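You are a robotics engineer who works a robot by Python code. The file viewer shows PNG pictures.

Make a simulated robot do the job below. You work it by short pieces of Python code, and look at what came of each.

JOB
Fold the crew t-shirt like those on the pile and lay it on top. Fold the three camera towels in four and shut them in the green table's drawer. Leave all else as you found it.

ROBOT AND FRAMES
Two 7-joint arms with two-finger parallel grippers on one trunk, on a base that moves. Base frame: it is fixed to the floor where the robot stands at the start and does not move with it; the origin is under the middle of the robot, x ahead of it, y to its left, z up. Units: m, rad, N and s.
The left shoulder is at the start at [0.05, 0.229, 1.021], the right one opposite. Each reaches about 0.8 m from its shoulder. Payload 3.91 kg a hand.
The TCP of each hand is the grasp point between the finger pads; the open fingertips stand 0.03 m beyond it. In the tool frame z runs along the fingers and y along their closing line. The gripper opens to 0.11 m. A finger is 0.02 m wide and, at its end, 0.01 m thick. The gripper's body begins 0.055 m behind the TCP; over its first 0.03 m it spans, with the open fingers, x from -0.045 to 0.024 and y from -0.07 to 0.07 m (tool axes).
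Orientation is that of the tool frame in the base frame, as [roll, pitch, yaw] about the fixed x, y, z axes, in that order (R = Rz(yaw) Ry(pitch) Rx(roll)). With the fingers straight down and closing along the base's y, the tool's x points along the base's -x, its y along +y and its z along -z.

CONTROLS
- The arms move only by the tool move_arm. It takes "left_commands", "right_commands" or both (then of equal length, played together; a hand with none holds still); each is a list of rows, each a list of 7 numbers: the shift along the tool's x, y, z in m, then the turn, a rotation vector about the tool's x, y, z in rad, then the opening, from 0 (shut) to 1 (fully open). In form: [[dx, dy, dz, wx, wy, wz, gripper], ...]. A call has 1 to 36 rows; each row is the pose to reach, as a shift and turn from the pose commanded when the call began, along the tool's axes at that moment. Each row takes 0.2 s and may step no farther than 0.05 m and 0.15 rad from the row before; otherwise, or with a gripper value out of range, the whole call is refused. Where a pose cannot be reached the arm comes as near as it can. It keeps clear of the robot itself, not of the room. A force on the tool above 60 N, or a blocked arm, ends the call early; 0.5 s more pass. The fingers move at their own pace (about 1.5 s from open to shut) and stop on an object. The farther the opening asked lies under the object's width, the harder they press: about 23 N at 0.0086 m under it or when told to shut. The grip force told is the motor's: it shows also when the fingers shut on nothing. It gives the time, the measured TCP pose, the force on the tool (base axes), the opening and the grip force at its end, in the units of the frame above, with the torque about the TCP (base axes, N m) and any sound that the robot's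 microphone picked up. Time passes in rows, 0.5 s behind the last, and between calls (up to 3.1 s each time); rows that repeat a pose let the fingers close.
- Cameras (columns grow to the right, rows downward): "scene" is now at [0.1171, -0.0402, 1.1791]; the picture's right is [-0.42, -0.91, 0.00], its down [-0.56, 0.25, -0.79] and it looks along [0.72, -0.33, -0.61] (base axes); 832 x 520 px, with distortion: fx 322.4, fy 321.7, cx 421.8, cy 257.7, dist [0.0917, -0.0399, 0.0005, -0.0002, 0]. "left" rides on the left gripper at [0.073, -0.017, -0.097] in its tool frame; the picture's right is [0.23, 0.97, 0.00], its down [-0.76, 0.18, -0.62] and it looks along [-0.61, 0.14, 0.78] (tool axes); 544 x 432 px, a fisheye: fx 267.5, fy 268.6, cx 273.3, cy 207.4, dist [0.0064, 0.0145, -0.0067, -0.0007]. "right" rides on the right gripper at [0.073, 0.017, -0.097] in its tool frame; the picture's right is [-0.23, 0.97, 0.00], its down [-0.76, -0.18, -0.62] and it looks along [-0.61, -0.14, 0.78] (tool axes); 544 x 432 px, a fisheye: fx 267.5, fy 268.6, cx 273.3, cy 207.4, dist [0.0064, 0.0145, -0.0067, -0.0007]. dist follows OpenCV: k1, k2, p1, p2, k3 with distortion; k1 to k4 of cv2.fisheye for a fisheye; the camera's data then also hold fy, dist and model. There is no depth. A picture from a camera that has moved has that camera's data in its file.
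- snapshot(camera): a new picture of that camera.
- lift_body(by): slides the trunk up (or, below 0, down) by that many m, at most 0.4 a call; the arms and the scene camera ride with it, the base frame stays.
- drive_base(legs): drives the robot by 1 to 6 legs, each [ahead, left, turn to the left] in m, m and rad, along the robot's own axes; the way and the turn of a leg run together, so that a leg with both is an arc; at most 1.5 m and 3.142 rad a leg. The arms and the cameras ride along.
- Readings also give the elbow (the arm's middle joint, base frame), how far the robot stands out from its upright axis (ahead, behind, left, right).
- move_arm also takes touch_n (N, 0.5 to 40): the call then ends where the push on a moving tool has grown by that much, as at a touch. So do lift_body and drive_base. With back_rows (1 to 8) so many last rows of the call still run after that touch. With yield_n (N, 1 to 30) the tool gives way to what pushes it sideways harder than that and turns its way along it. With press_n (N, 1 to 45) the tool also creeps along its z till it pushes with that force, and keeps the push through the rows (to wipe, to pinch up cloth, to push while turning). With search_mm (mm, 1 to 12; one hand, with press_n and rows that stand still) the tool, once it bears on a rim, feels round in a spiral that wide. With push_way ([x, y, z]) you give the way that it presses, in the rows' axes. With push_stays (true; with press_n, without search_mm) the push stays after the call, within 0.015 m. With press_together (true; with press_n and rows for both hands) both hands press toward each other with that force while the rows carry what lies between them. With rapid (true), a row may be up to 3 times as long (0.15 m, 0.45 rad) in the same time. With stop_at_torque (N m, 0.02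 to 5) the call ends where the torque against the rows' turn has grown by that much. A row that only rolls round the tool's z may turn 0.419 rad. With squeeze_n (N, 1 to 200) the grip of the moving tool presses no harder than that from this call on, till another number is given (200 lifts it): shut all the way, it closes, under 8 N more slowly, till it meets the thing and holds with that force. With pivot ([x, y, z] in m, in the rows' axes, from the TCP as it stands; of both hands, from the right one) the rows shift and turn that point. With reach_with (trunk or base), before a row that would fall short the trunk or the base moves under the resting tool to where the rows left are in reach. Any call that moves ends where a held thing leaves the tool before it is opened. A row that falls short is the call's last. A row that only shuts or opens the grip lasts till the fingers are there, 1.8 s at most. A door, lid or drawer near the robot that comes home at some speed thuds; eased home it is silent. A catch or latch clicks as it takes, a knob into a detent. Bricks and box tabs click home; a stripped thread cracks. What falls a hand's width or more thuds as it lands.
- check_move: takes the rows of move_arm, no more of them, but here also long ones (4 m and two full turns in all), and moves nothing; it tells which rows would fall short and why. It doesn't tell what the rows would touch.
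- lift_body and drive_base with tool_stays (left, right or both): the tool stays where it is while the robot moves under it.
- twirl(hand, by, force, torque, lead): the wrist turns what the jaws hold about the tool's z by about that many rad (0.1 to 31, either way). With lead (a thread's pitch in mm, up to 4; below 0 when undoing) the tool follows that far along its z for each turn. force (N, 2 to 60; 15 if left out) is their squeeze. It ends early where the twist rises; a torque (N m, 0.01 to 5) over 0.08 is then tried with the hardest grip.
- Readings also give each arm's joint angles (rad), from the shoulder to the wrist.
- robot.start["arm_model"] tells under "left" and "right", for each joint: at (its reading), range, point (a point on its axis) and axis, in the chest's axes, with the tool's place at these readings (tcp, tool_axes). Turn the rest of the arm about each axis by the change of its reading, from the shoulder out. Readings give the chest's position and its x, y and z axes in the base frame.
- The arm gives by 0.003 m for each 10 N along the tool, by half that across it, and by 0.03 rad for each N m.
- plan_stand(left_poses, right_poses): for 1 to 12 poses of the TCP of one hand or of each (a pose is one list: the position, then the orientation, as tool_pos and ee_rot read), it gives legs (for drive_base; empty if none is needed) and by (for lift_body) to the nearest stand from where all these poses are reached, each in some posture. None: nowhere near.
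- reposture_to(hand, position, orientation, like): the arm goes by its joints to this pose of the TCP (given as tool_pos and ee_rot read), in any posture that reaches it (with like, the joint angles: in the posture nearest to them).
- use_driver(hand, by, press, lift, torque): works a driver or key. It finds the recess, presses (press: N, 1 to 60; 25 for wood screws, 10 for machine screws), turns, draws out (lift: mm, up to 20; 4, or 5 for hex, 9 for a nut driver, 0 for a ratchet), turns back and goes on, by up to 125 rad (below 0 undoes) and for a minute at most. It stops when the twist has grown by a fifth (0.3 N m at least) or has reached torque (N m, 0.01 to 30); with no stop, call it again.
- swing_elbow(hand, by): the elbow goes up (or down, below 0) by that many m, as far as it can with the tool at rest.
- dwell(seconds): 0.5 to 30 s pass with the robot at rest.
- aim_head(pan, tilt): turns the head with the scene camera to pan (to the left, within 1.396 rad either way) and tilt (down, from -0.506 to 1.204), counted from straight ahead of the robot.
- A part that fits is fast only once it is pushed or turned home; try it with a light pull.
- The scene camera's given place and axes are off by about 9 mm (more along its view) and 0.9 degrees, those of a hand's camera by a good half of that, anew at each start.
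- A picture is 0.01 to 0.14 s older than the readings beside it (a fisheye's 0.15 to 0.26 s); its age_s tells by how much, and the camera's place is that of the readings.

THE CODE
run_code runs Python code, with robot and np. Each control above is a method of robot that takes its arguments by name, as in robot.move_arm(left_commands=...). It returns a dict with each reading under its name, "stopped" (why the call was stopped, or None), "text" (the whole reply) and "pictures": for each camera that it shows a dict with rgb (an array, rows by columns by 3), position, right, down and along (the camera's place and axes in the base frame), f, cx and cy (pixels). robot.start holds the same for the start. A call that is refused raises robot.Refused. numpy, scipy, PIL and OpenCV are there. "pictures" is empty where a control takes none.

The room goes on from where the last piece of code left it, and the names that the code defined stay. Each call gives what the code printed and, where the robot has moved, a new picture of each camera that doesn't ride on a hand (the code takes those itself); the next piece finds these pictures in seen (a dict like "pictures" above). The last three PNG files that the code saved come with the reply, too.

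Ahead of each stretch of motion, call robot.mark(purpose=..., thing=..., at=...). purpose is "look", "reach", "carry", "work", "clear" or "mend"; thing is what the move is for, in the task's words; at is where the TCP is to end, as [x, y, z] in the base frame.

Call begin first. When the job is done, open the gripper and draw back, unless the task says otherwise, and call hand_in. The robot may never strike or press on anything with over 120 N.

Request:
begin()

```text
The code runs in /workdir/runs/start0.
t: 0.0
left_tool_pos: [0.4508, -0.0788, 0.999]
left_ee_rot: [3.138, 0.002, -3.133]
left_contact_force: [0.0, 0.0, 0.0]
left_moment: [0.0, 0.0, 0.0]
left_finger_gap: 0.11
left_gripper_force: 0.1
left_joint angles: [1.904, -0.052, -1.473, 1.155, -1.295, 1.775, -1.881]
left_elbow: [0.341, 0.1931, 1.1239]
right_tool_pos: [0.3503, -0.4544, 0.8262]
right_ee_rot: [-3.136, -0.009, 3.141]
right_contact_force: [0.0, 0.0, 0.0]
right_moment: [0.0, 0.0, 0.0]
right_finger_gap: 0.11
right_gripper_force: 0.0
right_joint angles: [0.269, 1.637, -0.33, 1.948, 1.607, -1.501, 0.356]
right_elbow: [0.065, -0.5391, 1.0391]
trunk travel left (down, up): [-0.241, 0.262]
robot x, y, heading: [0.0011, 0.0007, 0.002]
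stands out: [0.5, 0.3, 0.3, 0.6]
chest position: [0.0001, -0.0, 1.0208]
chest axes: [[1.0, 0.0, 0.0], [0.0, 1.0, 0.0], [0.0, 0.0, 1.0]]
head pan, tilt: [-0.429, 0.66]
at 0 s; pictures: scene
```

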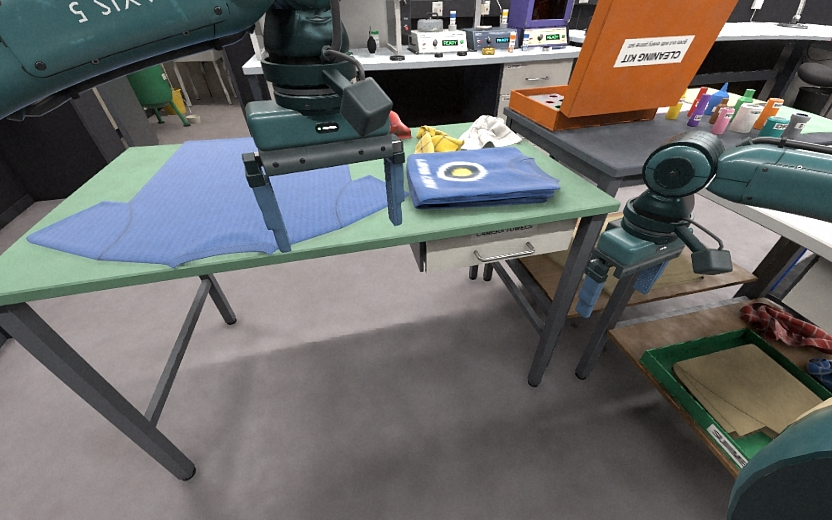

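```python
import numpy as np, cv2
from PIL import Image
print(robot.start.keys())
for k,v in robot.start.items():
    if k not in ('pictures','text'): print(k, v)
def save(p,name,scale=1):
    im=Image.fromarray(p['rgb'])
    if scale!=1: im=im.resize((int(im.width*scale),int(im.height*scale)),Image.LANCZOS)
    im.save(name)
for c in ['scene','left','right']:
    r=robot.snapshot(camera=c)
    p=r['pictures'][c]
    print({k:v for k,v in p.items() if k!='rgb'})
    save(p,c+'.png',2)
```

```text
dict_keys(['stopped', 'text', 't', 'left_tool_pos', 'left_ee_rot', 'left_contact_force', 'left_moment', 'left_finger_gap', 'left_gripper_force', 'left_joint angles', 'left_elbow', 'right_tool_pos', 'right_ee_rot', 'right_contact_force', 'right_moment', 'right_finger_gap', 'right_gripper_force', 'right_joint angles', 'right_elbow', 'trunk travel left (down, up)', 'robot x, y, heading', 'stands out', 'chest position', 'chest axes', 'head pan, tilt', 'pictures', 'arm_model'])
stopped None
t 0.0
left_tool_pos [0.4508, -0.0788, 0.999]
left_ee_rot [3.138, 0.002, -3.133]
left_contact_force [0.0, 0.0, 0.0]
left_moment [0.0, 0.0, 0.0]
left_finger_gap 0.11
left_gripper_force 0.1
left_joint angles [1.904, -0.052, -1.473, 1.155, -1.295, 1.775, -1.881]
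left_elbow [0.341, 0.1931, 1.1239]
right_tool_pos [0.3503, -0.4544, 0.8262]
right_ee_rot [-3.136, -0.009, 3.141]
right_contact_force [0.0, 0.0, 0.0]
right_moment [0.0, 0.0, 0.0]
right_finger_gap 0.11
right_gripper_force 0.0
right_joint angles [0.269, 1.637, -0.33, 1.948, 1.607, -1.501, 0.356]
right_elbow [0.065, -0.5391, 1.0391]
trunk travel left (down, up) [-0.241, 0.262]
robot x, y, heading [0.0011, 0.0007, 0.002]
stands out [0.5, 0.3, 0.3, 0.6]
chest position [0.0001, -0.0, 1.0208]
chest axes [[1.0, 0.0, 0.0], [0.0, 1.0, 0.0], [0.0, 0.0, 1.0]]
head pan, tilt [-0.429, 0.66]
arm_model {'left': {'at': [1.90381, -0.05288, -1.47341, 1.15576, -1.29521, 1.77517, -1.88077], 'range': [[-1.15192, 2.96706], [-0.40143, 2.56563], [-2.56563, 2.56563], [0.03491, 2.51327], [-2.86234, 2.86234], [-2.00713, 2.00713], [-3.00197, 3.00197]], 'point': [[0.05, 0.1646, 0.0], [0.05, 0.229, 0.0], [0.1378, 0.2241, 0.0304], [0.3409, 0.1927, 0.1027], [0.3882, 0.1104, 0.1272], [0.4507, -0.0795, 0.168], [0.4507, -0.0793, 0.113]], 'axis': [[0.0, -1.0, 0.0], [-0.3269, 0.0, 0.9451], [-0.9438, 0.0529, -0.3264], [0.3205, -0.0971, -0.9423], [-0.306, 0.9308, -0.1999], [0.9499, 0.3127, 0.0021], [-0.0011, -0.0035, 1.0]], 'slides': [False, False, False, False, False, False, False], 'tcp': [0.4509, -0.0788, -0.022], 'tool_axes': [[-1.0, -0.008, -0.0011], [-0.008, 1.0, 0.0035], [0.0011, 0.0035, -1.0]]}, 'right': {'at': [0.26878, 1.6366, -0.33004, 1.94709, 1.60658, -1.50133, 0.35552], 'range': [[-1.15192, 2.96706], [-0.40143, 2.56563], [-2.56563, 2.56563], [0.03491, 2.51327], [-2.86234, 2.86234], [-2.00713, 2.00713], [-3.00197, 3.00197]], 'point': [[0.05, -0.1646, 0.0], [0.05, -0.229, 0.0], [0.0484, -0.3218, 0.0059], [0.0645, -0.5388, 0.0185], [0.1613, -0.5242, 0.0116], [0.3519, -0.4534, -0.0047], [0.3514, -0.4536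, -0.0597]], 'axis': [[0.0, -1.0, 0.0], [-0.9641, 0.0, -0.2656], [-0.0175, -0.9978, 0.0634], [0.0617, 0.0622, 0.9962], [0.9345, 0.3469, -0.0795], [0.3481, -0.9375, 0.0011], [-0.0092, -0.0046, -0.9999]], 'slides': [False, False, False, False, False, False, False], 'tcp': [0.3502, -0.4543, -0.1947], 'tool_axes': [[-1.0, -0.0001, 0.0092], [-0.0001, 1.0, -0.0046], [-0.0092, -0.0046, -0.9999]]}}
{'position': array([ 0.1171, -0.0402,  1.1791]), 'right': array([-0.4157, -0.9095,  0.    ]), 'down': array([-0.5577,  0.2549, -0.7899]), 'along': array([ 0.7185, -0.3284, -0.6132]), 'f': 322.4, 'cx': 421.8, 'cy': 257.7, 'fy': 321.7, 'dist': array([ 0.0917, -0.0399,  0.0005, -0.0002,  0.    ]), 'model': 'radial', 'age_s': 0.055}
{'position': array([ 0.3778, -0.0966,  1.0969]), 'right': array([-0.2342,  0.9722,  0.0032]), 'down': array([0.7599, 0.181 , 0.6244]), 'along': array([ 0.6064,  0.1487, -0.7811]), 'f': 267.5, 'cx': 273.3, 'cy': 207.4, 'fy': 268.6, 'dist': array([ 0.0064,  0.0145, -0.0067, -0.0007]), 'model': 'fisheye', 'age_s': 0.203}
{'position': array([ 0.2781, -0.4362,  0.9243]), 'right': array([ 0.2277,  0.9738, -0.0068]), 'down': array([ 0.7674, -0.1752,  0.6167]), 'along': array([ 0.5993, -0.1457, -0.7872]), 'f': 267.5, 'cx': 273.3, 'cy': 207.4, 'fy': 268.6, 'dist': array([ 0.0064,  0.0145, -0.0067, -0.0007]), 'model': 'fisheye', 'age_s': 0.244}
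at 0 s; pictures: scene.png, left.png, right.png
```

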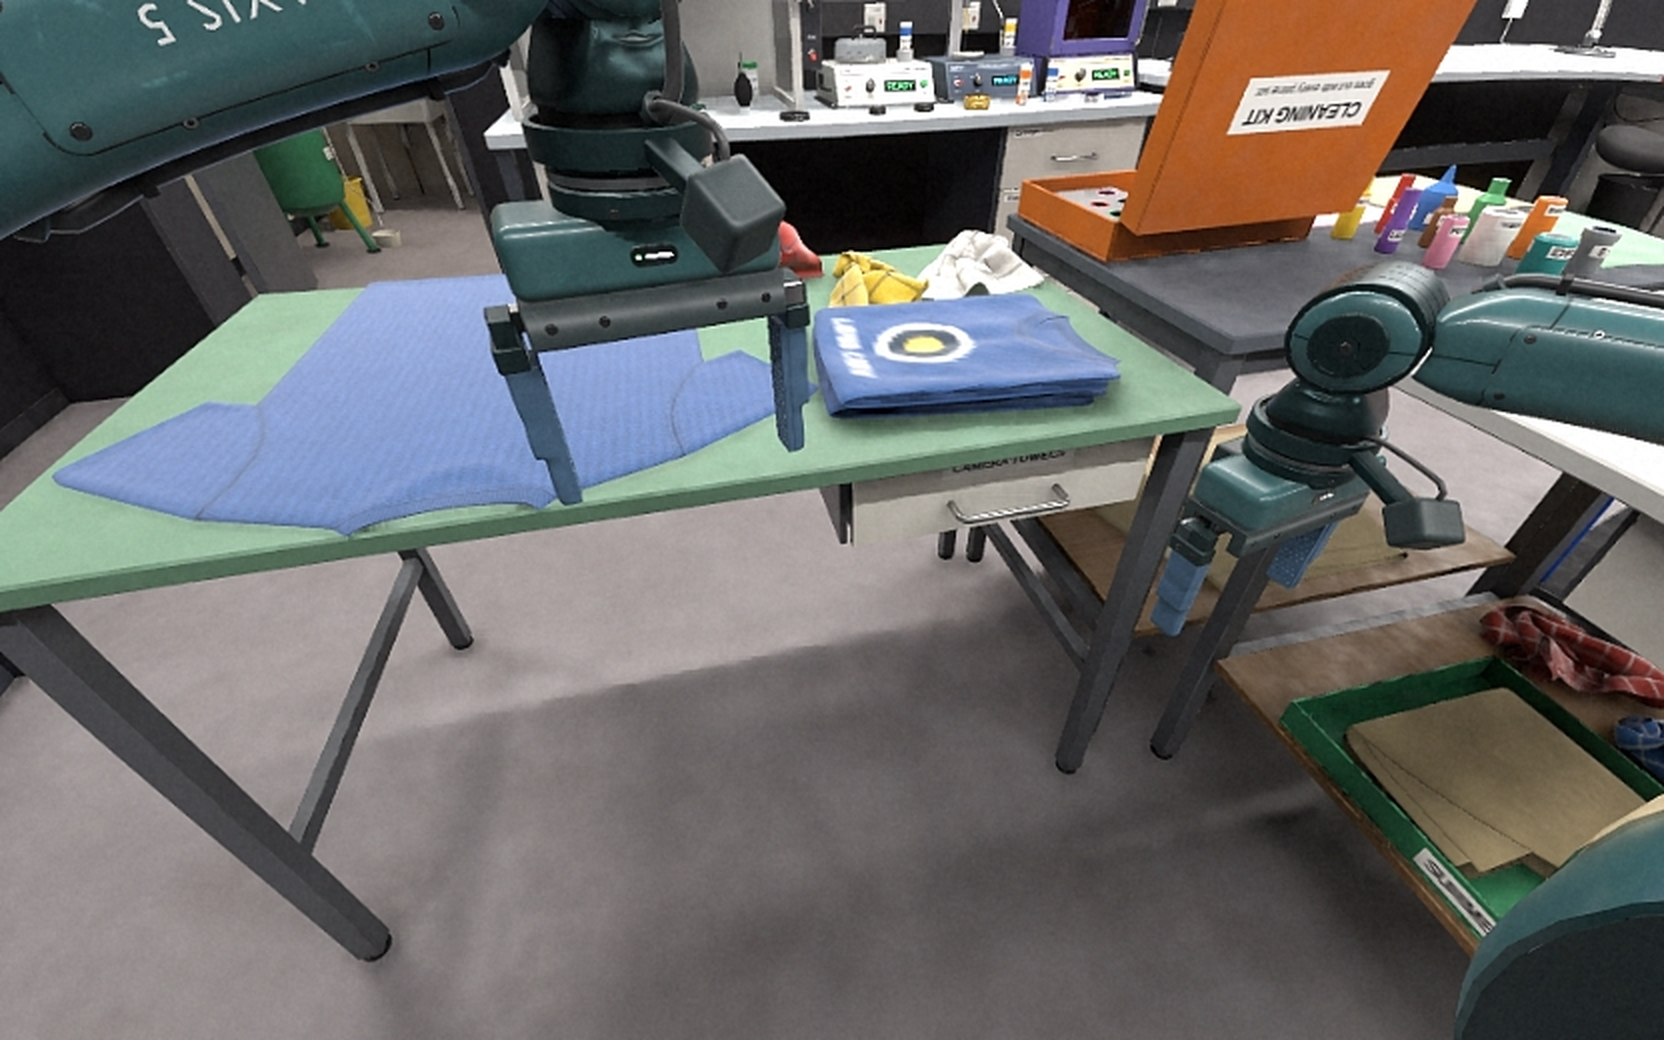

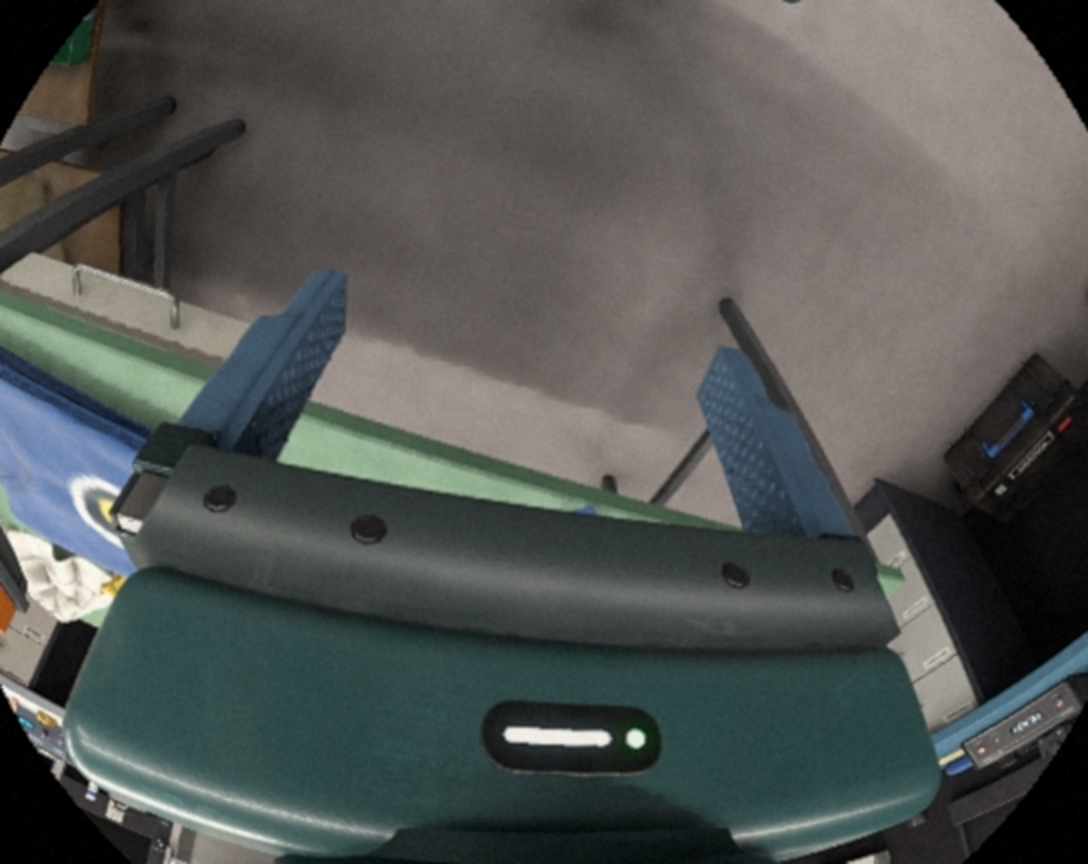

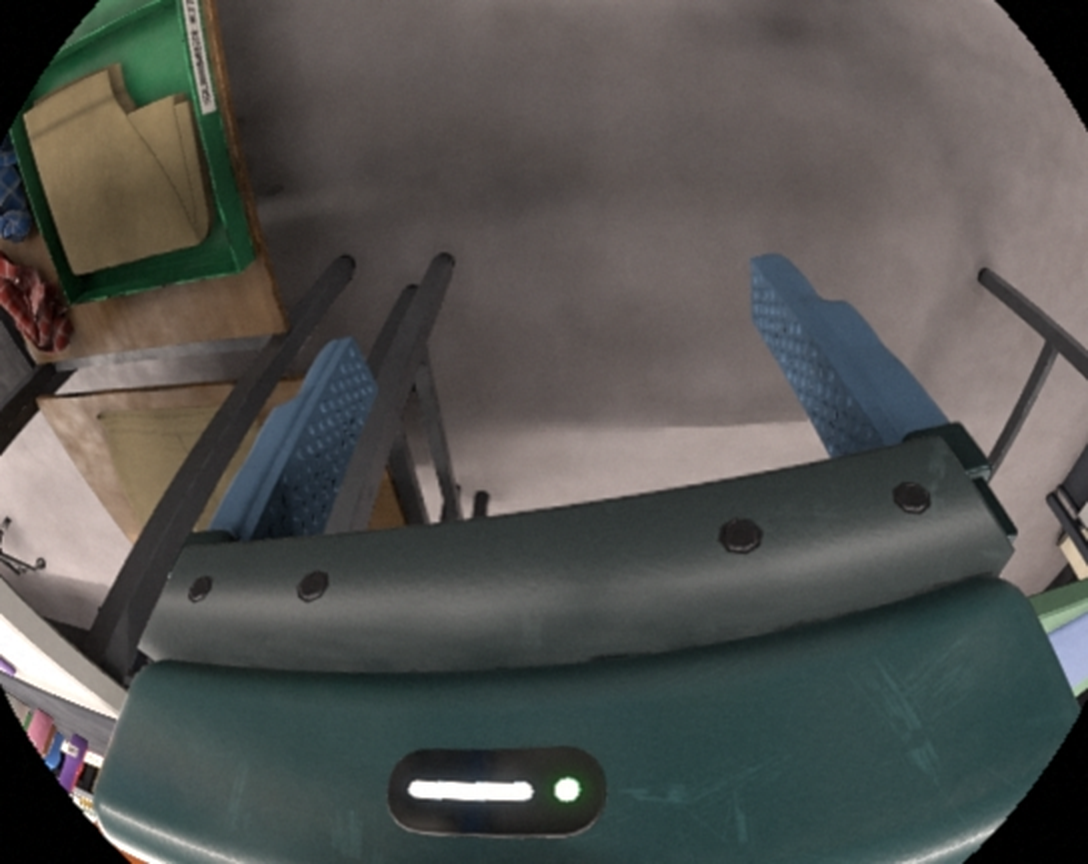

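```python
from scipy.spatial.transform import Rotation as Rot
def K_of(p): return np.array([[p['f'],0,p['cx']],[0,p.get('fy',p['f']),p['cy']],[0,0,1.]])
def R_of(p):
    R=np.array([p['right'],p['down'],p['along']],float)
    u,s,vt=np.linalg.svd(R); return u@vt   # base->cam
def rays(p,uv):
    uv=np.array(uv,float).reshape(-1,1,2)
    if p.get('model')=='fisheye':
        n=cv2.fisheye.undistortPoints(uv,K_of(p),np.array(p['dist'],float)).reshape(-1,2)
    else:
        n=cv2.undistortPointsIter(uv,K_of(p),np.array(p['dist'],float),None,None,(cv2.TERM_CRITERIA_COUNT|cv2.TERM_CRITERIA_EPS,100,1e-9)).reshape(-1,2)
    d=np.c_[n,np.ones(len(n))]@R_of(p)
    return d/np.linalg.norm(d,axis=1,keepdims=True)
def onz(p,uv,z):
    d=rays(p,uv); o=np.array(p['position'])
    t=(z-o[2])/d[:,2]
    return o+d*t[:,None]
def proj(p,X):
    X=np.array(X,float).reshape(-1,3)
    c=(X-np.array(p['position']))@R_of(p).T
    k=np.array(p['dist'],float)
    if p.get('model')=='fisheye':
        r=np.hypot(c[:,0],c[:,1]); th=np.arctan2(r,c[:,2])
        td=th*(1+k[0]*th**2+k[1]*th**4+k[2]*th**6+k[3]*th**8)
        x=td*c[:,0]/np.maximum(r,1e-9); y=td*c[:,1]/np.maximum(r,1e-9)
        bad=th>1.45
    else:
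        x=c[:,0]/c[:,2]; y=c[:,1]/c[:,2]; r2=x*x+y*y
        bad=(c[:,2]<=0.01)|(r2>2.6)
        f=1+k[0]*r2+k[1]*r2**2+k[4]*r2**3
        x,y=x*f+2*k[2]*x*y+k[3]*(r2+2*x*x), y*f+k[2]*(r2+2*y*y)+2*k[3]*x*y
    uv=np.c_[x*p['f']+p['cx'], y*p.get('fy',p['f'])+p['cy']]
    uv[bad]=-1e4
    return uv
def tri(obs):
    A=np.zeros((3,3)); b=np.zeros(3); L=[]
    for p,uv in obs:
        d=rays(p,[uv])[0]; o=np.array(p['position']); M=np.eye(3)-np.outer(d,d)
        A+=M; b+=M@o; L.append((o,M))
    X=np.linalg.solve(A,b)
    return X,[float(np.linalg.norm(M@(X-o))) for o,M in L]
def top(p,z,xr,yr,res=0.001,name=None,grid=0.1,marks=None):
    # image up = +x, image left = +y
    xs=np.arange(xr[1],xr[0],-res); ys=np.arange(yr[1],yr[0],-res)
    XX,YY=np.meshgrid(xs,ys,indexing='ij')
    uv=proj(p,np.c_[XX.ravel(),YY.ravel(),np.full(XX.size,z)]).astype(np.float32)
    im=cv2.remap(np.ascontiguousarray(p['rgb']),uv[:,0].reshape(XX.shape),uv[:,1].reshape(XX.shape),cv2.INTER_CUBIC)
    if grid:
        ov=im.copy()
        for x in np.arange(np.ceil(xr[0]/grid)*grid,xr[1],grid):
            r=int(round((xr[1]-x)/res)); cv2.line(ov,(0,r),(im.shape[1],r),(255,255,255),1)
        for y in np.arange(np.ceil(yr[0]/grid)*grid,yr[1],grid):
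            c=int(round((yr[1]-y)/res)); cv2.line(ov,(c,0),(c,im.shape[0]),(255,255,255),1)
        im=cv2.addWeighted(im,0.75,ov,0.25,0)
        for x in np.arange(np.ceil(xr[0]/grid)*grid,xr[1],grid):
            r=int(round((xr[1]-x)/res)); cv2.putText(im,'%.2f'%x,(2,r-2),cv2.FONT_HERSHEY_SIMPLEX,0.45,(255,255,0),1,cv2.LINE_AA)
        for y in np.arange(np.ceil(yr[0]/grid)*grid,yr[1],grid):
            c=int(round((yr[1]-y)/res)); cv2.putText(im,'%.2f'%y,(c+2,14),cv2.FONT_HERSHEY_SIMPLEX,0.45,(255,255,0),1,cv2.LINE_AA)
    if marks is not None:
        for m in marks:
            cv2.circle(im,(int(round((yr[1]-m[1])/res)),int(round((xr[1]-m[0])/res))),4,(255,0,0),1)
    if name: Image.fromarray(im).save(name)
    return im
def crop(p,box,name,s=4):
    im=Image.fromarray(p['rgb']).crop(box); im.resize((im.width*s,im.height*s),Image.LANCZOS).save(name)
def snap(c): return robot.snapshot(camera=c)['pictures'][c]
S0=snap('scene'); L0=snap('left'); R0=snap('right')
print('feet',onz(S0,[[187,476],[533,384],[230,322]],0))
for z in [0.72,0.75,0.78,0.8,0.85]:
    print(z,onz(S0,[[620,204],[129,147],[0,294]],z).round(3).tolist())
print(tri([(S0,(474,252)),(L0,(88,162))]))
print(tri([(S0,(528,245)),(L0,(38,146))]))
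print(tri([(S0,(533,384)),(L0,(121,63)),(R0,(223,129))]))
print(tri([(S0,(187,478)),(L0,(363,150)),(R0,(491,136))]))
```

```text
feet [[ 0.79608956  0.44928227  0.        ]
 [ 0.58503802 -0.73167261  0.        ]
 [ 1.42548184  0.33952939  0.        ]]
0.72 [[0.648, -0.905, 0.72], [1.754, 0.446, 0.72], [0.892, 0.51, 0.72]]
0.75 [[0.613, -0.848, 0.75], [1.647, 0.415, 0.75], [0.842, 0.474, 0.75]]
0.78 [[0.579, -0.792, 0.78], [1.54, 0.383, 0.78], [0.791, 0.438, 0.78]]
0.8 [[0.555, -0.754, 0.8], [1.469, 0.362, 0.8], [0.757, 0.414, 0.8]]
0.85 [[0.498, -0.66, 0.85], [1.29, 0.309, 0.85], [0.673, 0.354, 0.85]]
(array([ 0.70469369, -0.45802877,  0.64151318]), [0.00990639629830737, 0.009906396298307179])
(array([ 0.70980081, -0.65809852,  0.60219293]), [0.007776276984747625, 0.00777627698474765])
(array([ 0.59827494, -0.71931715, -0.01221847]), [0.020187038702412285, 0.02078891904476607, 0.013952744932121753])
(array([ 0.80084177,  0.44992787, -0.00810949]), [0.006315975658898394, 0.003968769141174788, 0.005989169573269575])
at 0 s; pictures: none, as the robot has not moved
```

```python
from scipy.interpolate import CubicSpline, PchipInterpolator
from scipy.spatial.transform import Slerp, RotationSpline
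ST=dict(robot.start)
GR={'left':1.0,'right':1.0}
def upd(r):
    for k,v in r.items():
        if k not in('pictures',): ST[k]=v
    return r
def pose(h): return np.array(ST[h+'_tool_pos'],float), Rot.from_euler('xyz',ST[h+'_ee_rot'])
def show(r=None,hs=('left','right')):
    r=r or ST
    print('t',r.get('t'),'stopped:',r.get('stopped'),'base',r.get('robot x, y, heading'),'chest',r.get('chest position'))
    for h in hs:
        print(' ',h,r[h+'_tool_pos'],r[h+'_ee_rot'],'F',r[h+'_contact_force'],'gap',r[h+'_finger_gap'],'gf',r[h+'_gripper_force'],'q',r[h+'_joint angles'])
    for k in r:
        if 'sound' in k.lower(): print(k,r[k])
def to_rows(h,P,Rs,G):
    p0,R0_=pose(h)
    return [list(map(float,np.r_[R0_.inv().apply(p-p0),(R0_.inv()*R).as_rotvec(),np.clip(g,0,1)])) for p,R,g in zip(P,Rs,G)]
def curve(h,wps,start=None,smooth=True):
    # wps: list of (pos, rot or None, grip or None); dense curve with a cost parameter
    p0,R0_=start or pose(h)
    P=[p0];Rs=[R0_];G=[GR[h]]
    for w in wps:
        P.append(np.array(w[0],float)); Rs.append(w[1] if len(w)>1 and w[1] is not None else Rs[-1]); G.append(w[2] if len(w)>2 and w[2] is not None else G[-1])
    return np.array(P),Rs,np.array(G)
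def plan(paths,v=0.04,w=0.12,ease=True,nmin=1,smooth=True):
    # paths: {hand:[wps]} with equal count of waypoints; returns {hand:(P,R,G)}
    C={h:curve(h,paths[h]) for h in paths}
    n=len(next(iter(C.values()))[0])
    seg=np.zeros(n-1)
    for h,(P,Rs,G) in C.items():
        for i in range(n-1):
            seg[i]=max(seg[i],np.linalg.norm(P[i+1]-P[i])/v,(Rs[i].inv()*Rs[i+1]).magnitude()/w,1e-3)
    s=np.r_[0,np.cumsum(seg)]
    N=max(nmin,int(np.ceil(s[-1]))+(1 if ease and s[-1]>2 else 0))
    while True:
        if ease and N>3:
            wt=np.ones(N); wt[0]=0.55; wt[-1]=0.45
            u=np.cumsum(wt)/wt.sum()*s[-1]
        else: u=np.arange(1,N+1)/N*s[-1]
        u=np.minimum(u,s[-1])
        out={}; ok=True
        for h,(P,Rs,G) in C.items():
            if smooth and n>2: PP=PchipInterpolator(s,P)(u)
            else: PP=np.c_[[np.interp(u,s,P[:,k]) for k in range(3)]].T
            RR=Slerp(s,Rot.concatenate(Rs))(u); GG=np.interp(u,s,G)
            RL=[RR[i] for i in range(N)]
            d=np.linalg.norm(np.diff(np.vstack([P[0],PP]),axis=0),axis=1).max()
            rv=np.array([np.zeros(3)]+[(Rs[0].inv()*R).as_rotvec() for R in RL])
            a=max((([Rs[0]]+RL)[i].inv()*RL[i]).magnitude() for i in range(N))
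            if d>0.0485 or a>0.145: ok=False
            out[h]=(PP,RL,GG)
        if ok: return out
        N+=1
def run(pl,hold=0,**kw):
    N=len(next(iter(pl.values()))[0]); i=0
    nch=int(np.ceil((N+hold)/36)); sz=int(np.ceil(N/nch))
    while i<N:
        j=min(N,i+sz)
        args={}
        for h,(P,Rs,G) in pl.items():
            rows=to_rows(h,P[i:j],Rs[i:j],G[i:j])
            if j==N: rows+= [rows[-1]]*hold
            args[h+'_commands']=rows
        r=upd(robot.move_arm(**args,**kw))
        for h in pl: GR[h]=float(pl[h][2][j-1])
        if r['stopped']: print('STOPPED',r['stopped']); break
        i=j
    return r
def chk(pl):
    N=len(next(iter(pl.values()))[0]); idx=np.unique(np.linspace(0,N-1,min(N,36)).round().astype(int))
    args={h+'_commands':to_rows(h,P[idx],[Rs[i] for i in idx],G[idx]) for h,(P,Rs,G) in pl.items()}
    r=robot.check_move(**args); return r['text']
def down(yaw=0.0,tilt=0.0,tdir=None):
    # fingers down; yaw 0: closing along base y, camera on the robot's side (-x); tilt leans the fingertips toward the heading tdir
    R=Rot.from_euler('z',yaw)*Rot.from_euler('xyz',[np.pi,0,np.pi])
    if tdir is None: tdir=yaw
    ax=np.array([np.sin(tdir),-np.cos(tdir),0])
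    return Rot.from_rotvec(ax*tilt)*R
print(down(0,0.3).as_matrix().round(2))
pl=plan({'left':[([0.36,0.36,0.93],down(0))]})
print(chk(pl))
robot.mark(purpose='look',thing='green table with the t-shirt and towels',at=[0.36,0.36,1.17])
r=run(pl); show(r)
r=upd(robot.lift_body(by=0.24)); show(r)
S1=snap('scene'); save(S1,'s.png',2)
```

```text
[[-0.96  0.    0.3 ]
 [ 0.    1.    0.  ]
 [-0.3   0.   -0.96]]
every row is in reach
t 3.1 stopped: None base [0.0011, 0.0007, 0.002] chest [-0.0, -0.0001, 1.0216]
  left [0.3598, 0.3606, 0.9298] [-3.141, 0.0, 3.14] F [0.3, -0.2, 0.0] gap 0.11 gf 0.0 q [1.714, 1.382, -1.389, 2.053, -1.395, 1.843, -2.449]
  right [0.3503, -0.4545, 0.8262] [-3.136, -0.009, 3.141] F [0.0, 0.0, 0.0] gap 0.11 gf 0.0 q [0.269, 1.637, -0.332, 1.948, 1.606, -1.499, 0.356]
t 6.7 stopped: None base [0.0011, 0.0007, 0.002] chest [0.0, 0.0, 1.2611]
  left [0.3603, 0.3599, 1.1693] [3.14, 0.0, 3.14] F [0.1, -0.3, 0.2] gap 0.11 gf 0.1 q [1.772, 1.382, -1.456, 2.051, -1.389, 1.831, -2.447]
  right [0.35, -0.4543, 1.0655] [-3.136, -0.01, 3.141] F [0.2, 0.0, 0.4] gap 0.11 gf 0.0 q [0.274, 1.635, -0.339, 1.948, 1.604, -1.501, 0.356]
at 7 s; pictures: scene, s.png
```

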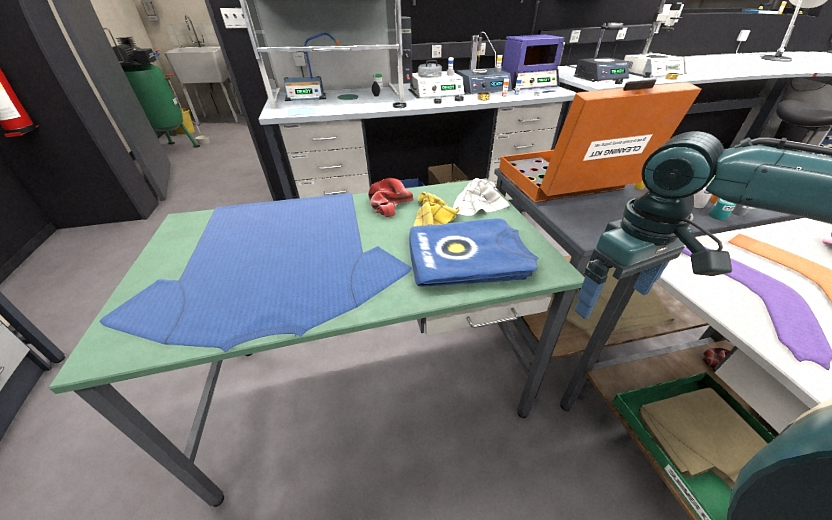

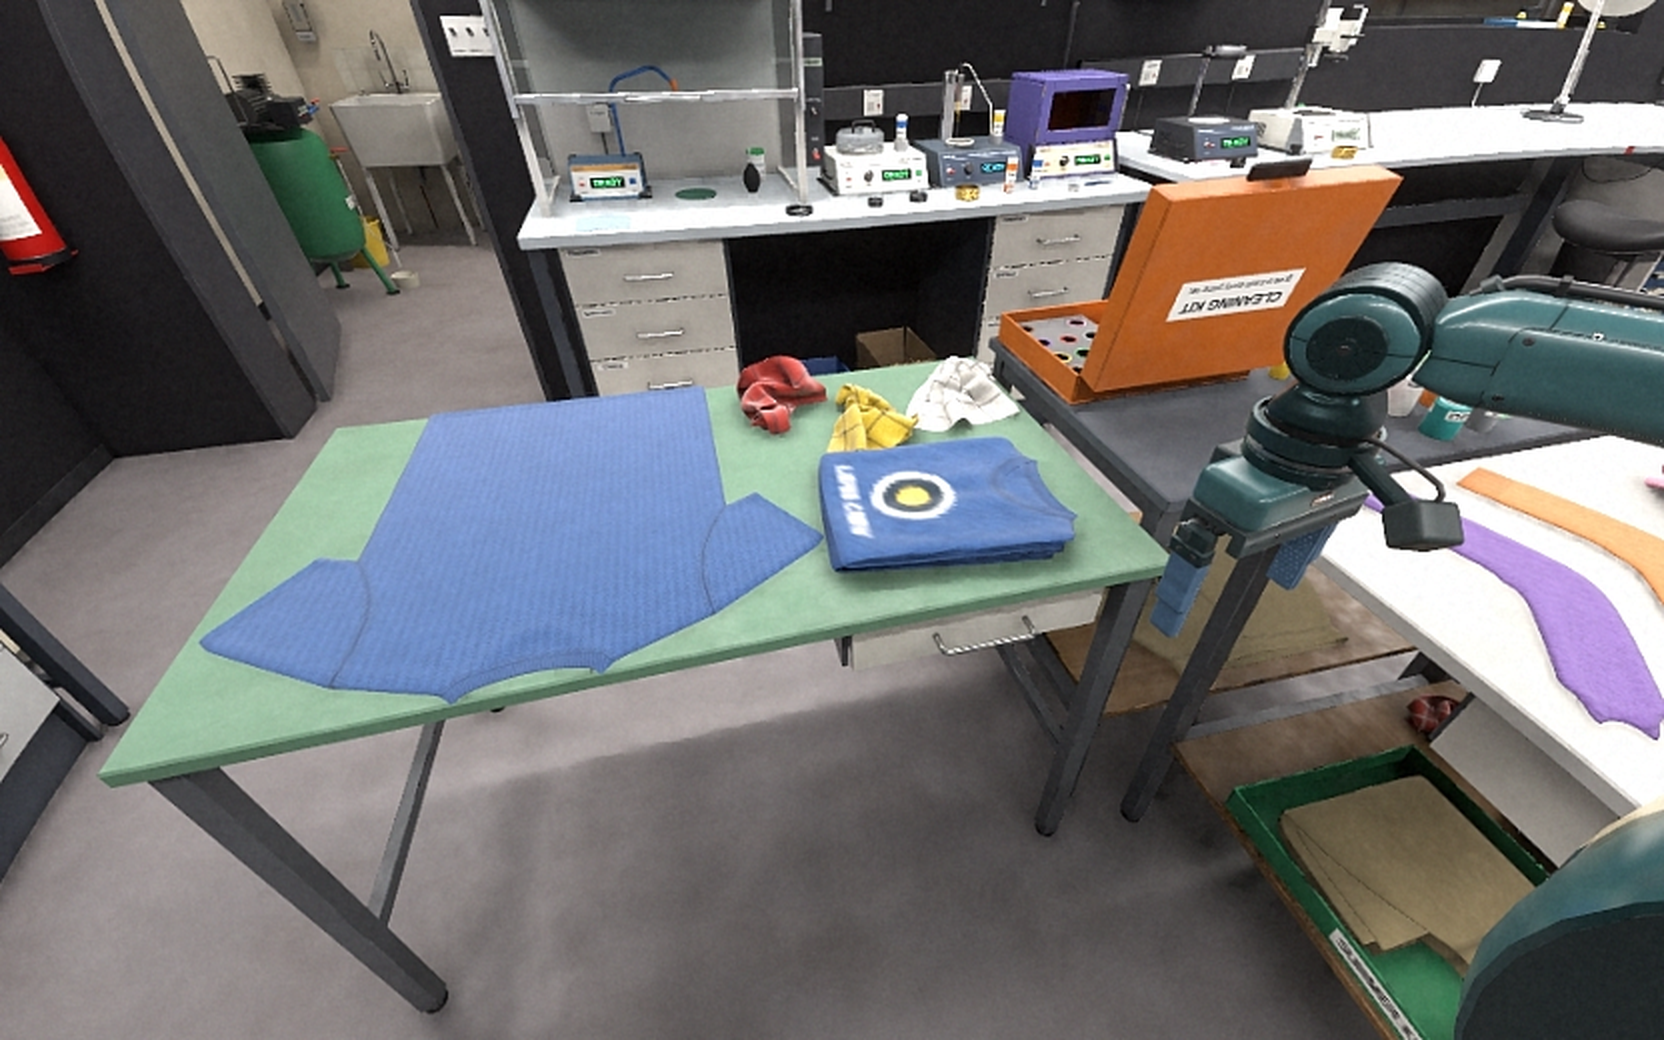

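```python
print(S1['position'])
print(tri([(S0,(620,204)),(S1,(584,279))]))
print(tri([(S0,(129,147)),(S1,(168,214.5))]))
print(tri([(S0,(26.5,239.5)),(S1,(100,321))]))
print(tri([(S0,(173,267)),(S1,(225,351))]))
print(tri([(S0,(185,141)),(S1,(215.5,207.5))]))
print(tri([(S0,(560,186)),(S1,(537,258))]))
print(tri([(S0,(461.5,171.5)),(S1,(456,248))]))
top(S1,0.75,(0.45,1.75),(-1.0,0.7),0.00125,'t.png')
crop(S1,(350,160,570,310),'c.png',6)
crop(S0,(380,100,600,290),'c2.png',6)
```

```text
[ 0.1171 -0.0402  1.4193]
(array([ 0.55686591, -0.74867279,  0.8019733 ]), [0.004147699463128477, 0.0041476994631285255])
(array([1.43586213, 0.35083267, 0.80925649]), [0.000981744570455258, 0.000981744570455326])
(array([0.93628513, 0.43479955, 0.80088713]), [0.0017211314577206358, 0.0017211314577206048])
(array([0.70728131, 0.16572862, 0.80888063]), [0.0006312268206618594, 0.0006312268206618211])
(array([1.41496929, 0.20120062, 0.81557578]), [0.00021705475065086555, 0.00021705475065095107])
(array([ 0.68835087, -0.69439636,  0.80274064]), [0.002768427992763662, 0.002768427992763568])
(array([ 0.78835841, -0.45886737,  0.84730429]), [0.0010796378912595883, 0.0010796378912595926])
at 7 s; pictures: t.png, c.png, c2.png
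```

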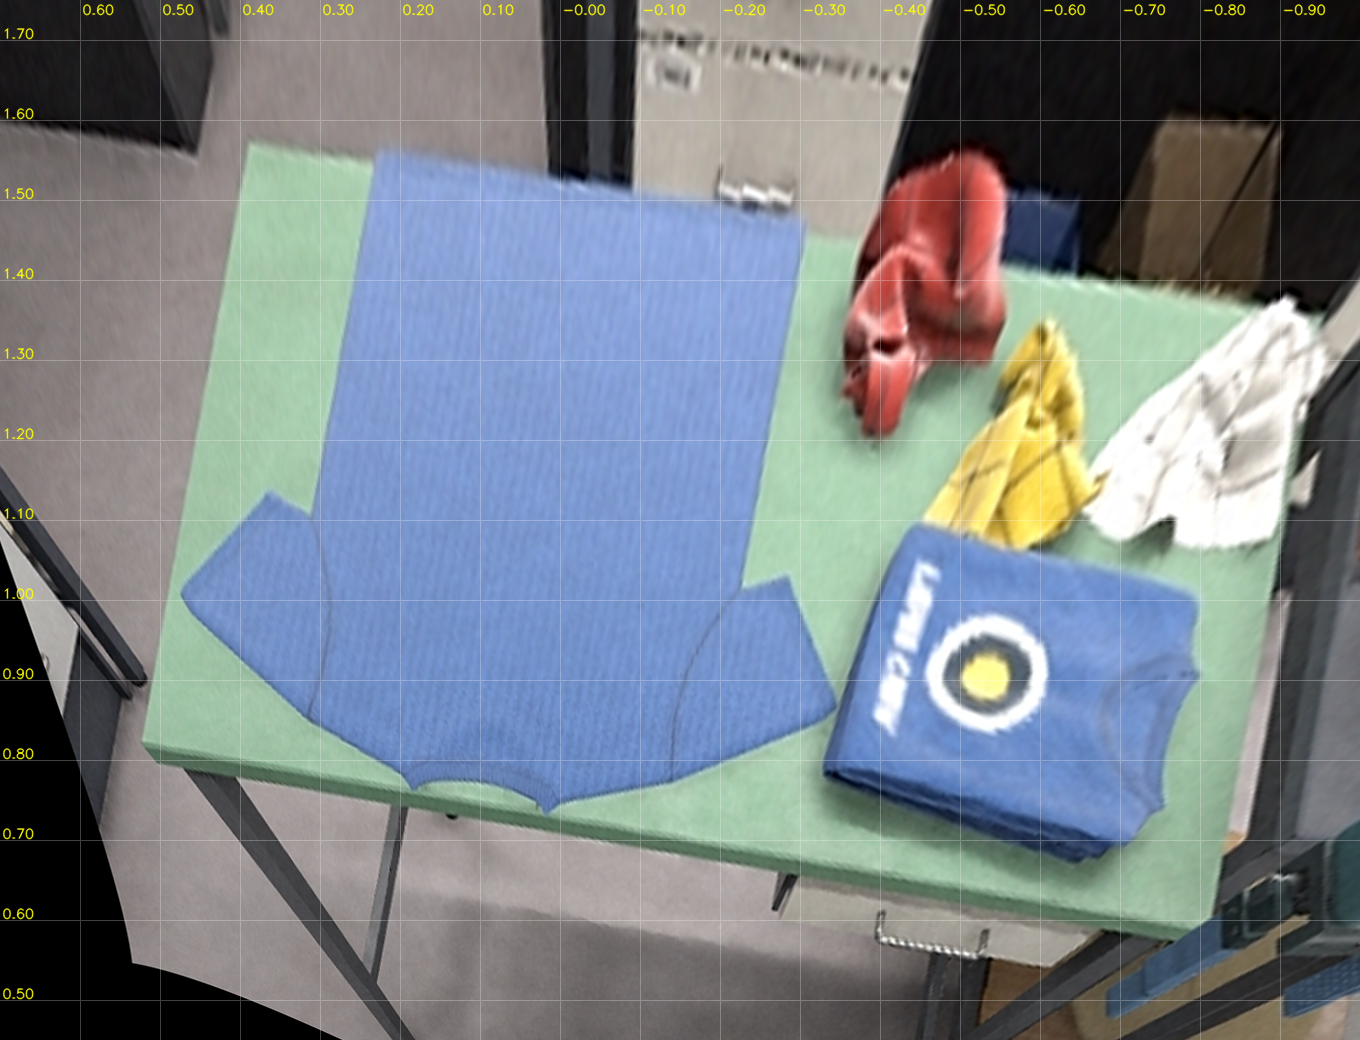

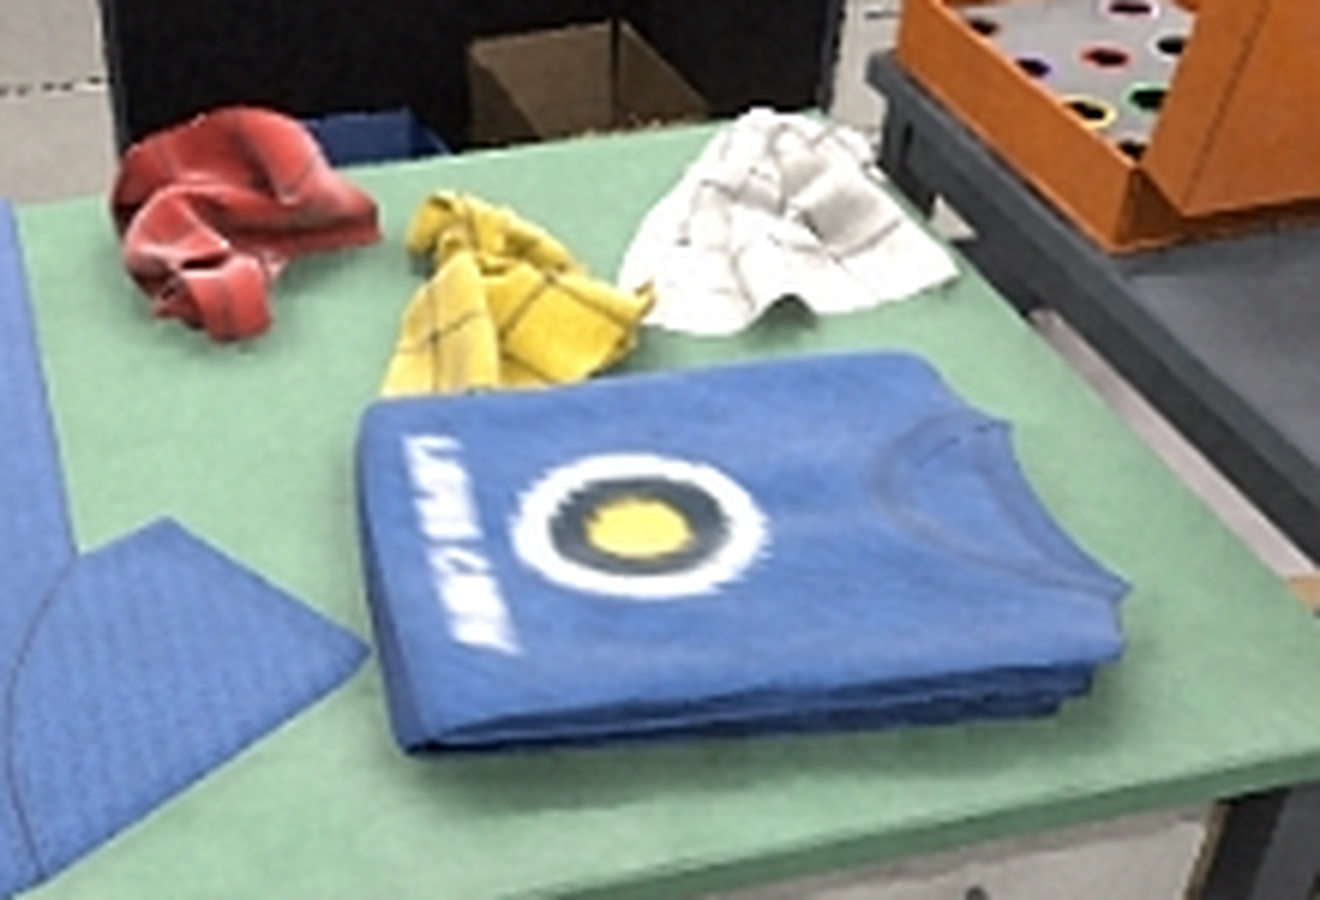

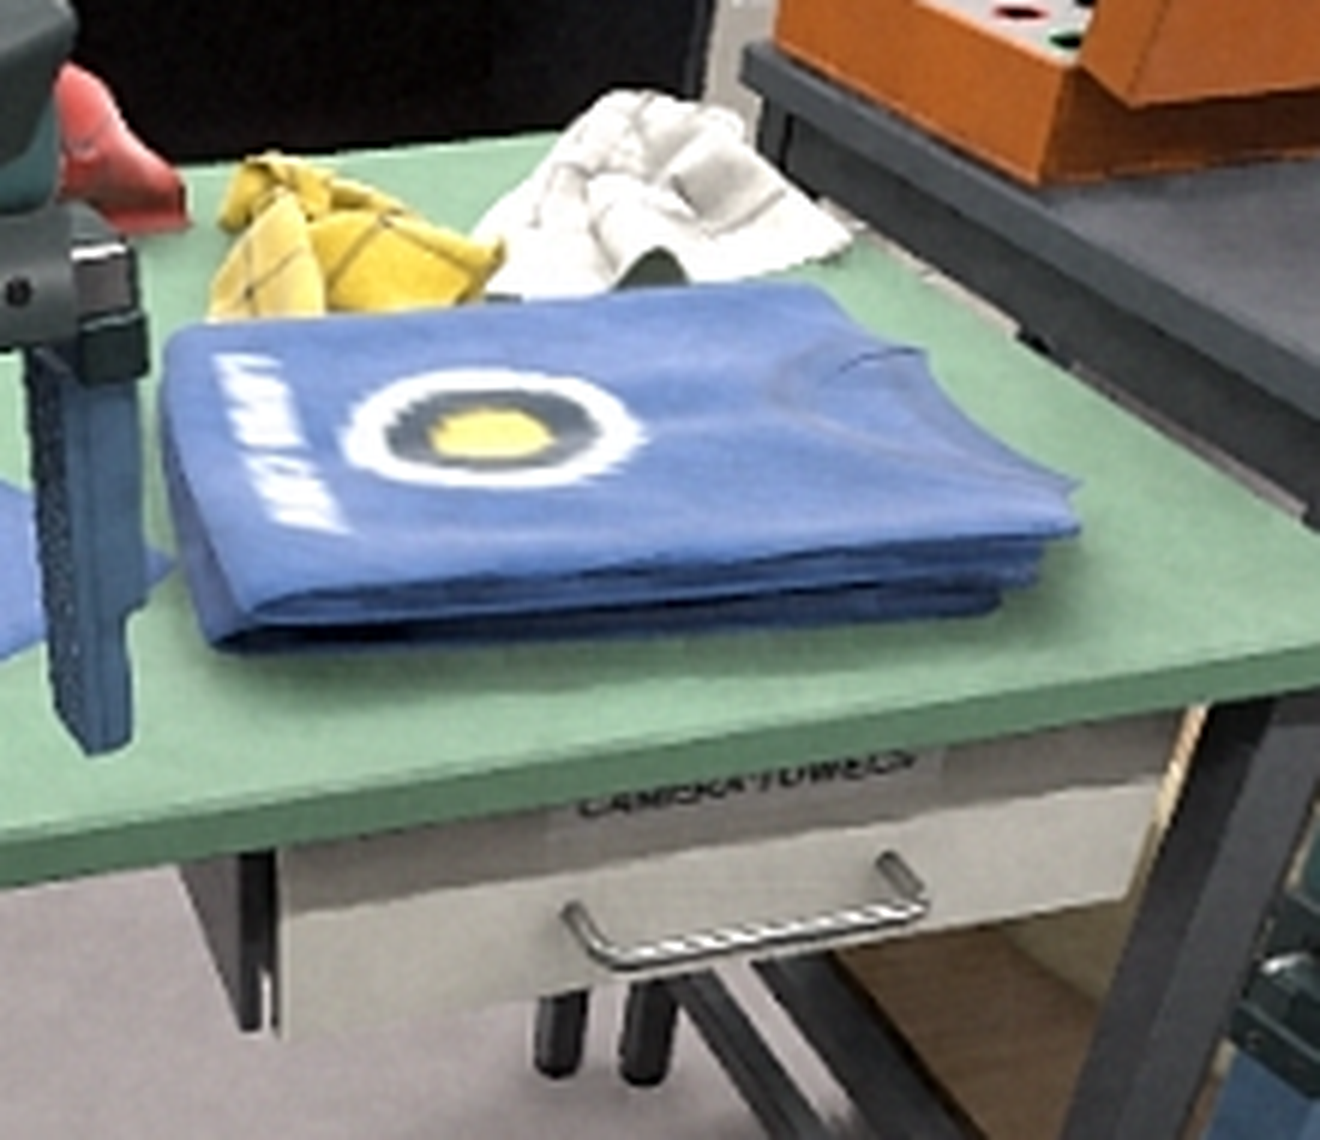

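```python
ZT=0.803
c=onz(S1,[(50,388),(584,279),(168,214.5),(488,178)],ZT); print(c)
TH=np.arctan2(*(c[0]-c[1])[[1,0]])-np.pi/2; print(np.degrees(TH))
print(np.degrees(np.arctan2(*(c[2]-c[0])[[1,0]])))
def relcam(p,org,th):
    R=Rot.from_euler('z',-th); q=dict(p)
    q['position']=R.apply(np.array(p['position'])-np.array([org[0],org[1],0]))
    for k in('right','down','along'): q[k]=R.apply(p[k])
    return q
T1=relcam(S1,c[0],TH)
top(T1,ZT,(-0.15,0.85),(-1.4,0.1),0.001,'t.png')
top(T1,0.847,(-0.05,0.45),(-1.25,-0.7),0.0005,'t2.png',grid=0.05)
print(onz(T1,[(100,321),(157,279),(179,281),(215.5,207.5),(352,193),(362,252),(377,246),(411.5,269),(356,307),(301,336),(225,351),(167,344)],ZT+0.003).round(3))
```

```text
[[ 0.76211379  0.47503487  0.803     ]
 [ 0.5597975  -0.7455486   0.803     ]
 [ 1.44968934  0.35389818  0.803     ]
 [ 1.2503857  -0.88726935  0.803     ]]
-9.411422294518701
-9.991802670091095
[[ 0.173 -0.017  0.806]
 [ 0.309 -0.092  0.806]
 [ 0.284 -0.15   0.806]
 [ 0.708 -0.156  0.806]
 [ 0.709 -0.656  0.806]
 [ 0.288 -0.645  0.806]
 [ 0.308 -0.696  0.806]
 [ 0.166 -0.776  0.806]
 [ 0.054 -0.602  0.806]
 [-0.004 -0.47   0.806]
 [-0.001 -0.313  0.806]
 [ 0.055 -0.188  0.806]]
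at 7 s; pictures: t.png, t2.png
```

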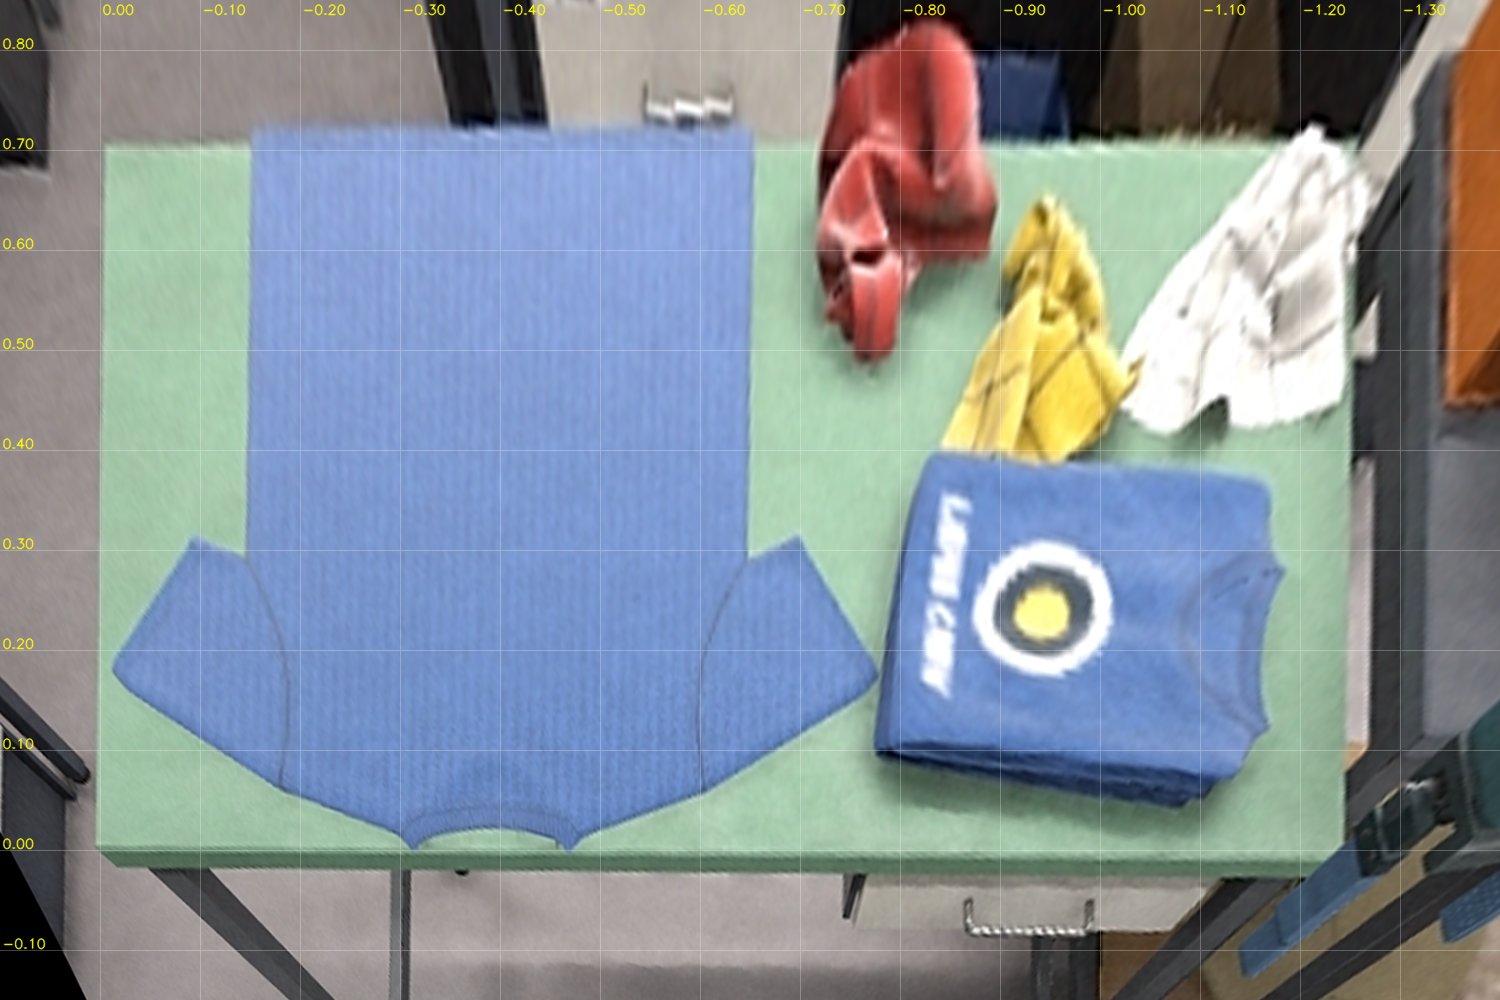

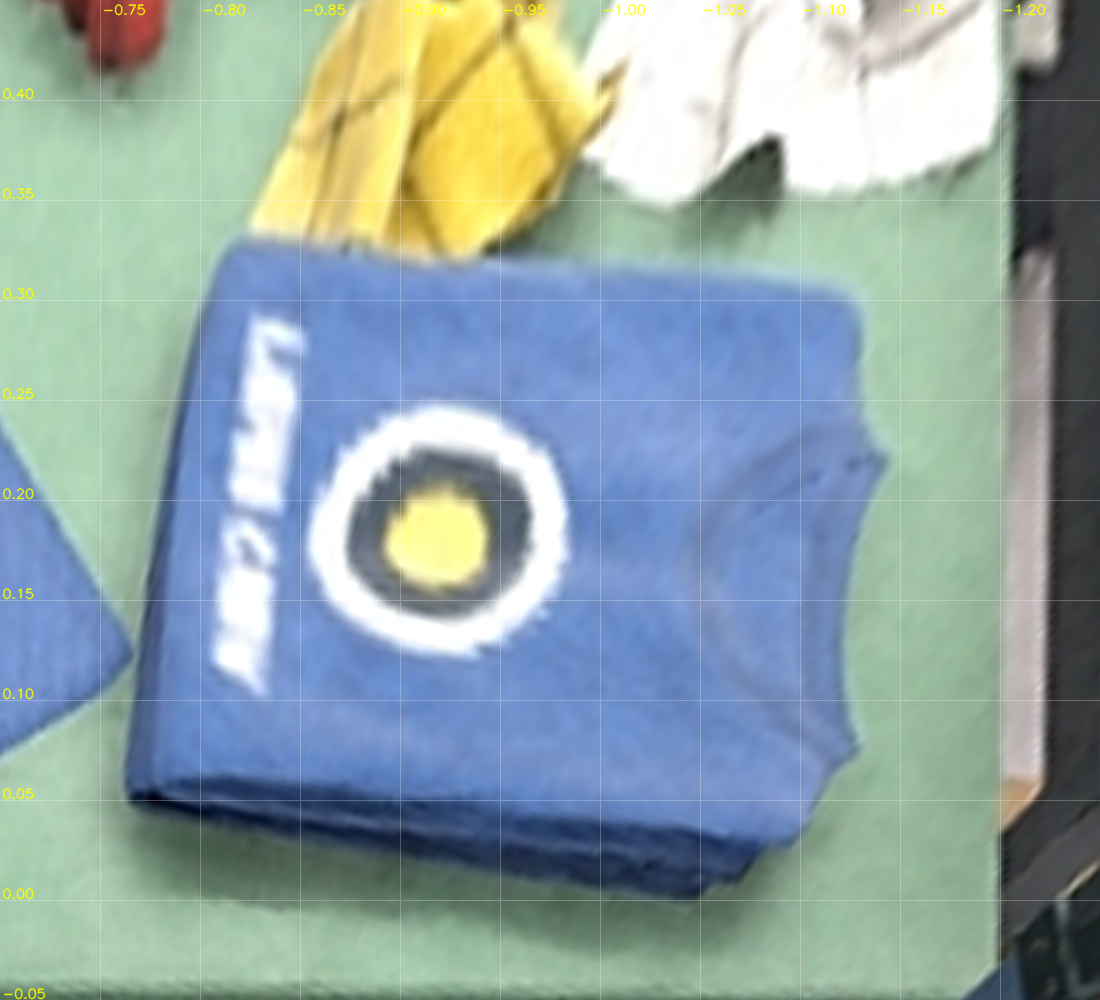

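```python
ORG=c[0].copy(); TH=np.radians(-9.7)
def W2T(X): 
    X=np.array(X,float); return Rot.from_euler('z',-TH).apply(X-np.array([ORG[0],ORG[1],0]))
def T2W(X):
    X=np.array(X,float); return Rot.from_euler('z',TH).apply(X)+np.array([ORG[0],ORG[1],0])
for a,b in [((243,68),(259.5,119)),((535,78),(530,119.5))]:
    X,e=tri([(S0,a),(S1,b)]); print(X,W2T(X),e)
print(W2T(onz(S1,[(146,218),(166,198),(56,229),(62,361),(50,369),(0,440),(272,200)],0)).round(2))
robot.mark(purpose='look',thing='floor round the green table',at=list(pose('left')[0]))
r=upd(robot.aim_head(pan=0.35,tilt=1.1)); S2=snap('scene'); save(S2,'s.png',2)
L2=snap('left'); save(L2,'l.png',2)
```

```text
[ 2.23759227 -0.02195578  0.90009209] [ 1.53812189 -0.24128296  0.90009209] [0.0015722609854537193, 0.0015722609854537301]
[ 1.91932813 -1.64644833  0.79995155] [ 1.49811758 -1.89617502  0.79995155] [0.010716607328687597, 0.01071660732868763]
[[ 2.3   0.94  0.  ]
 [ 2.65  0.9   0.  ]
 [ 2.29  1.53  0.  ]
 [ 0.87  0.83  0.  ]
 [ 0.83  0.86 -0.  ]
 [ 0.49  0.89  0.  ]
 [ 2.4   0.01  0.  ]]
at 8 s; pictures: scene, s.png, l.png
```

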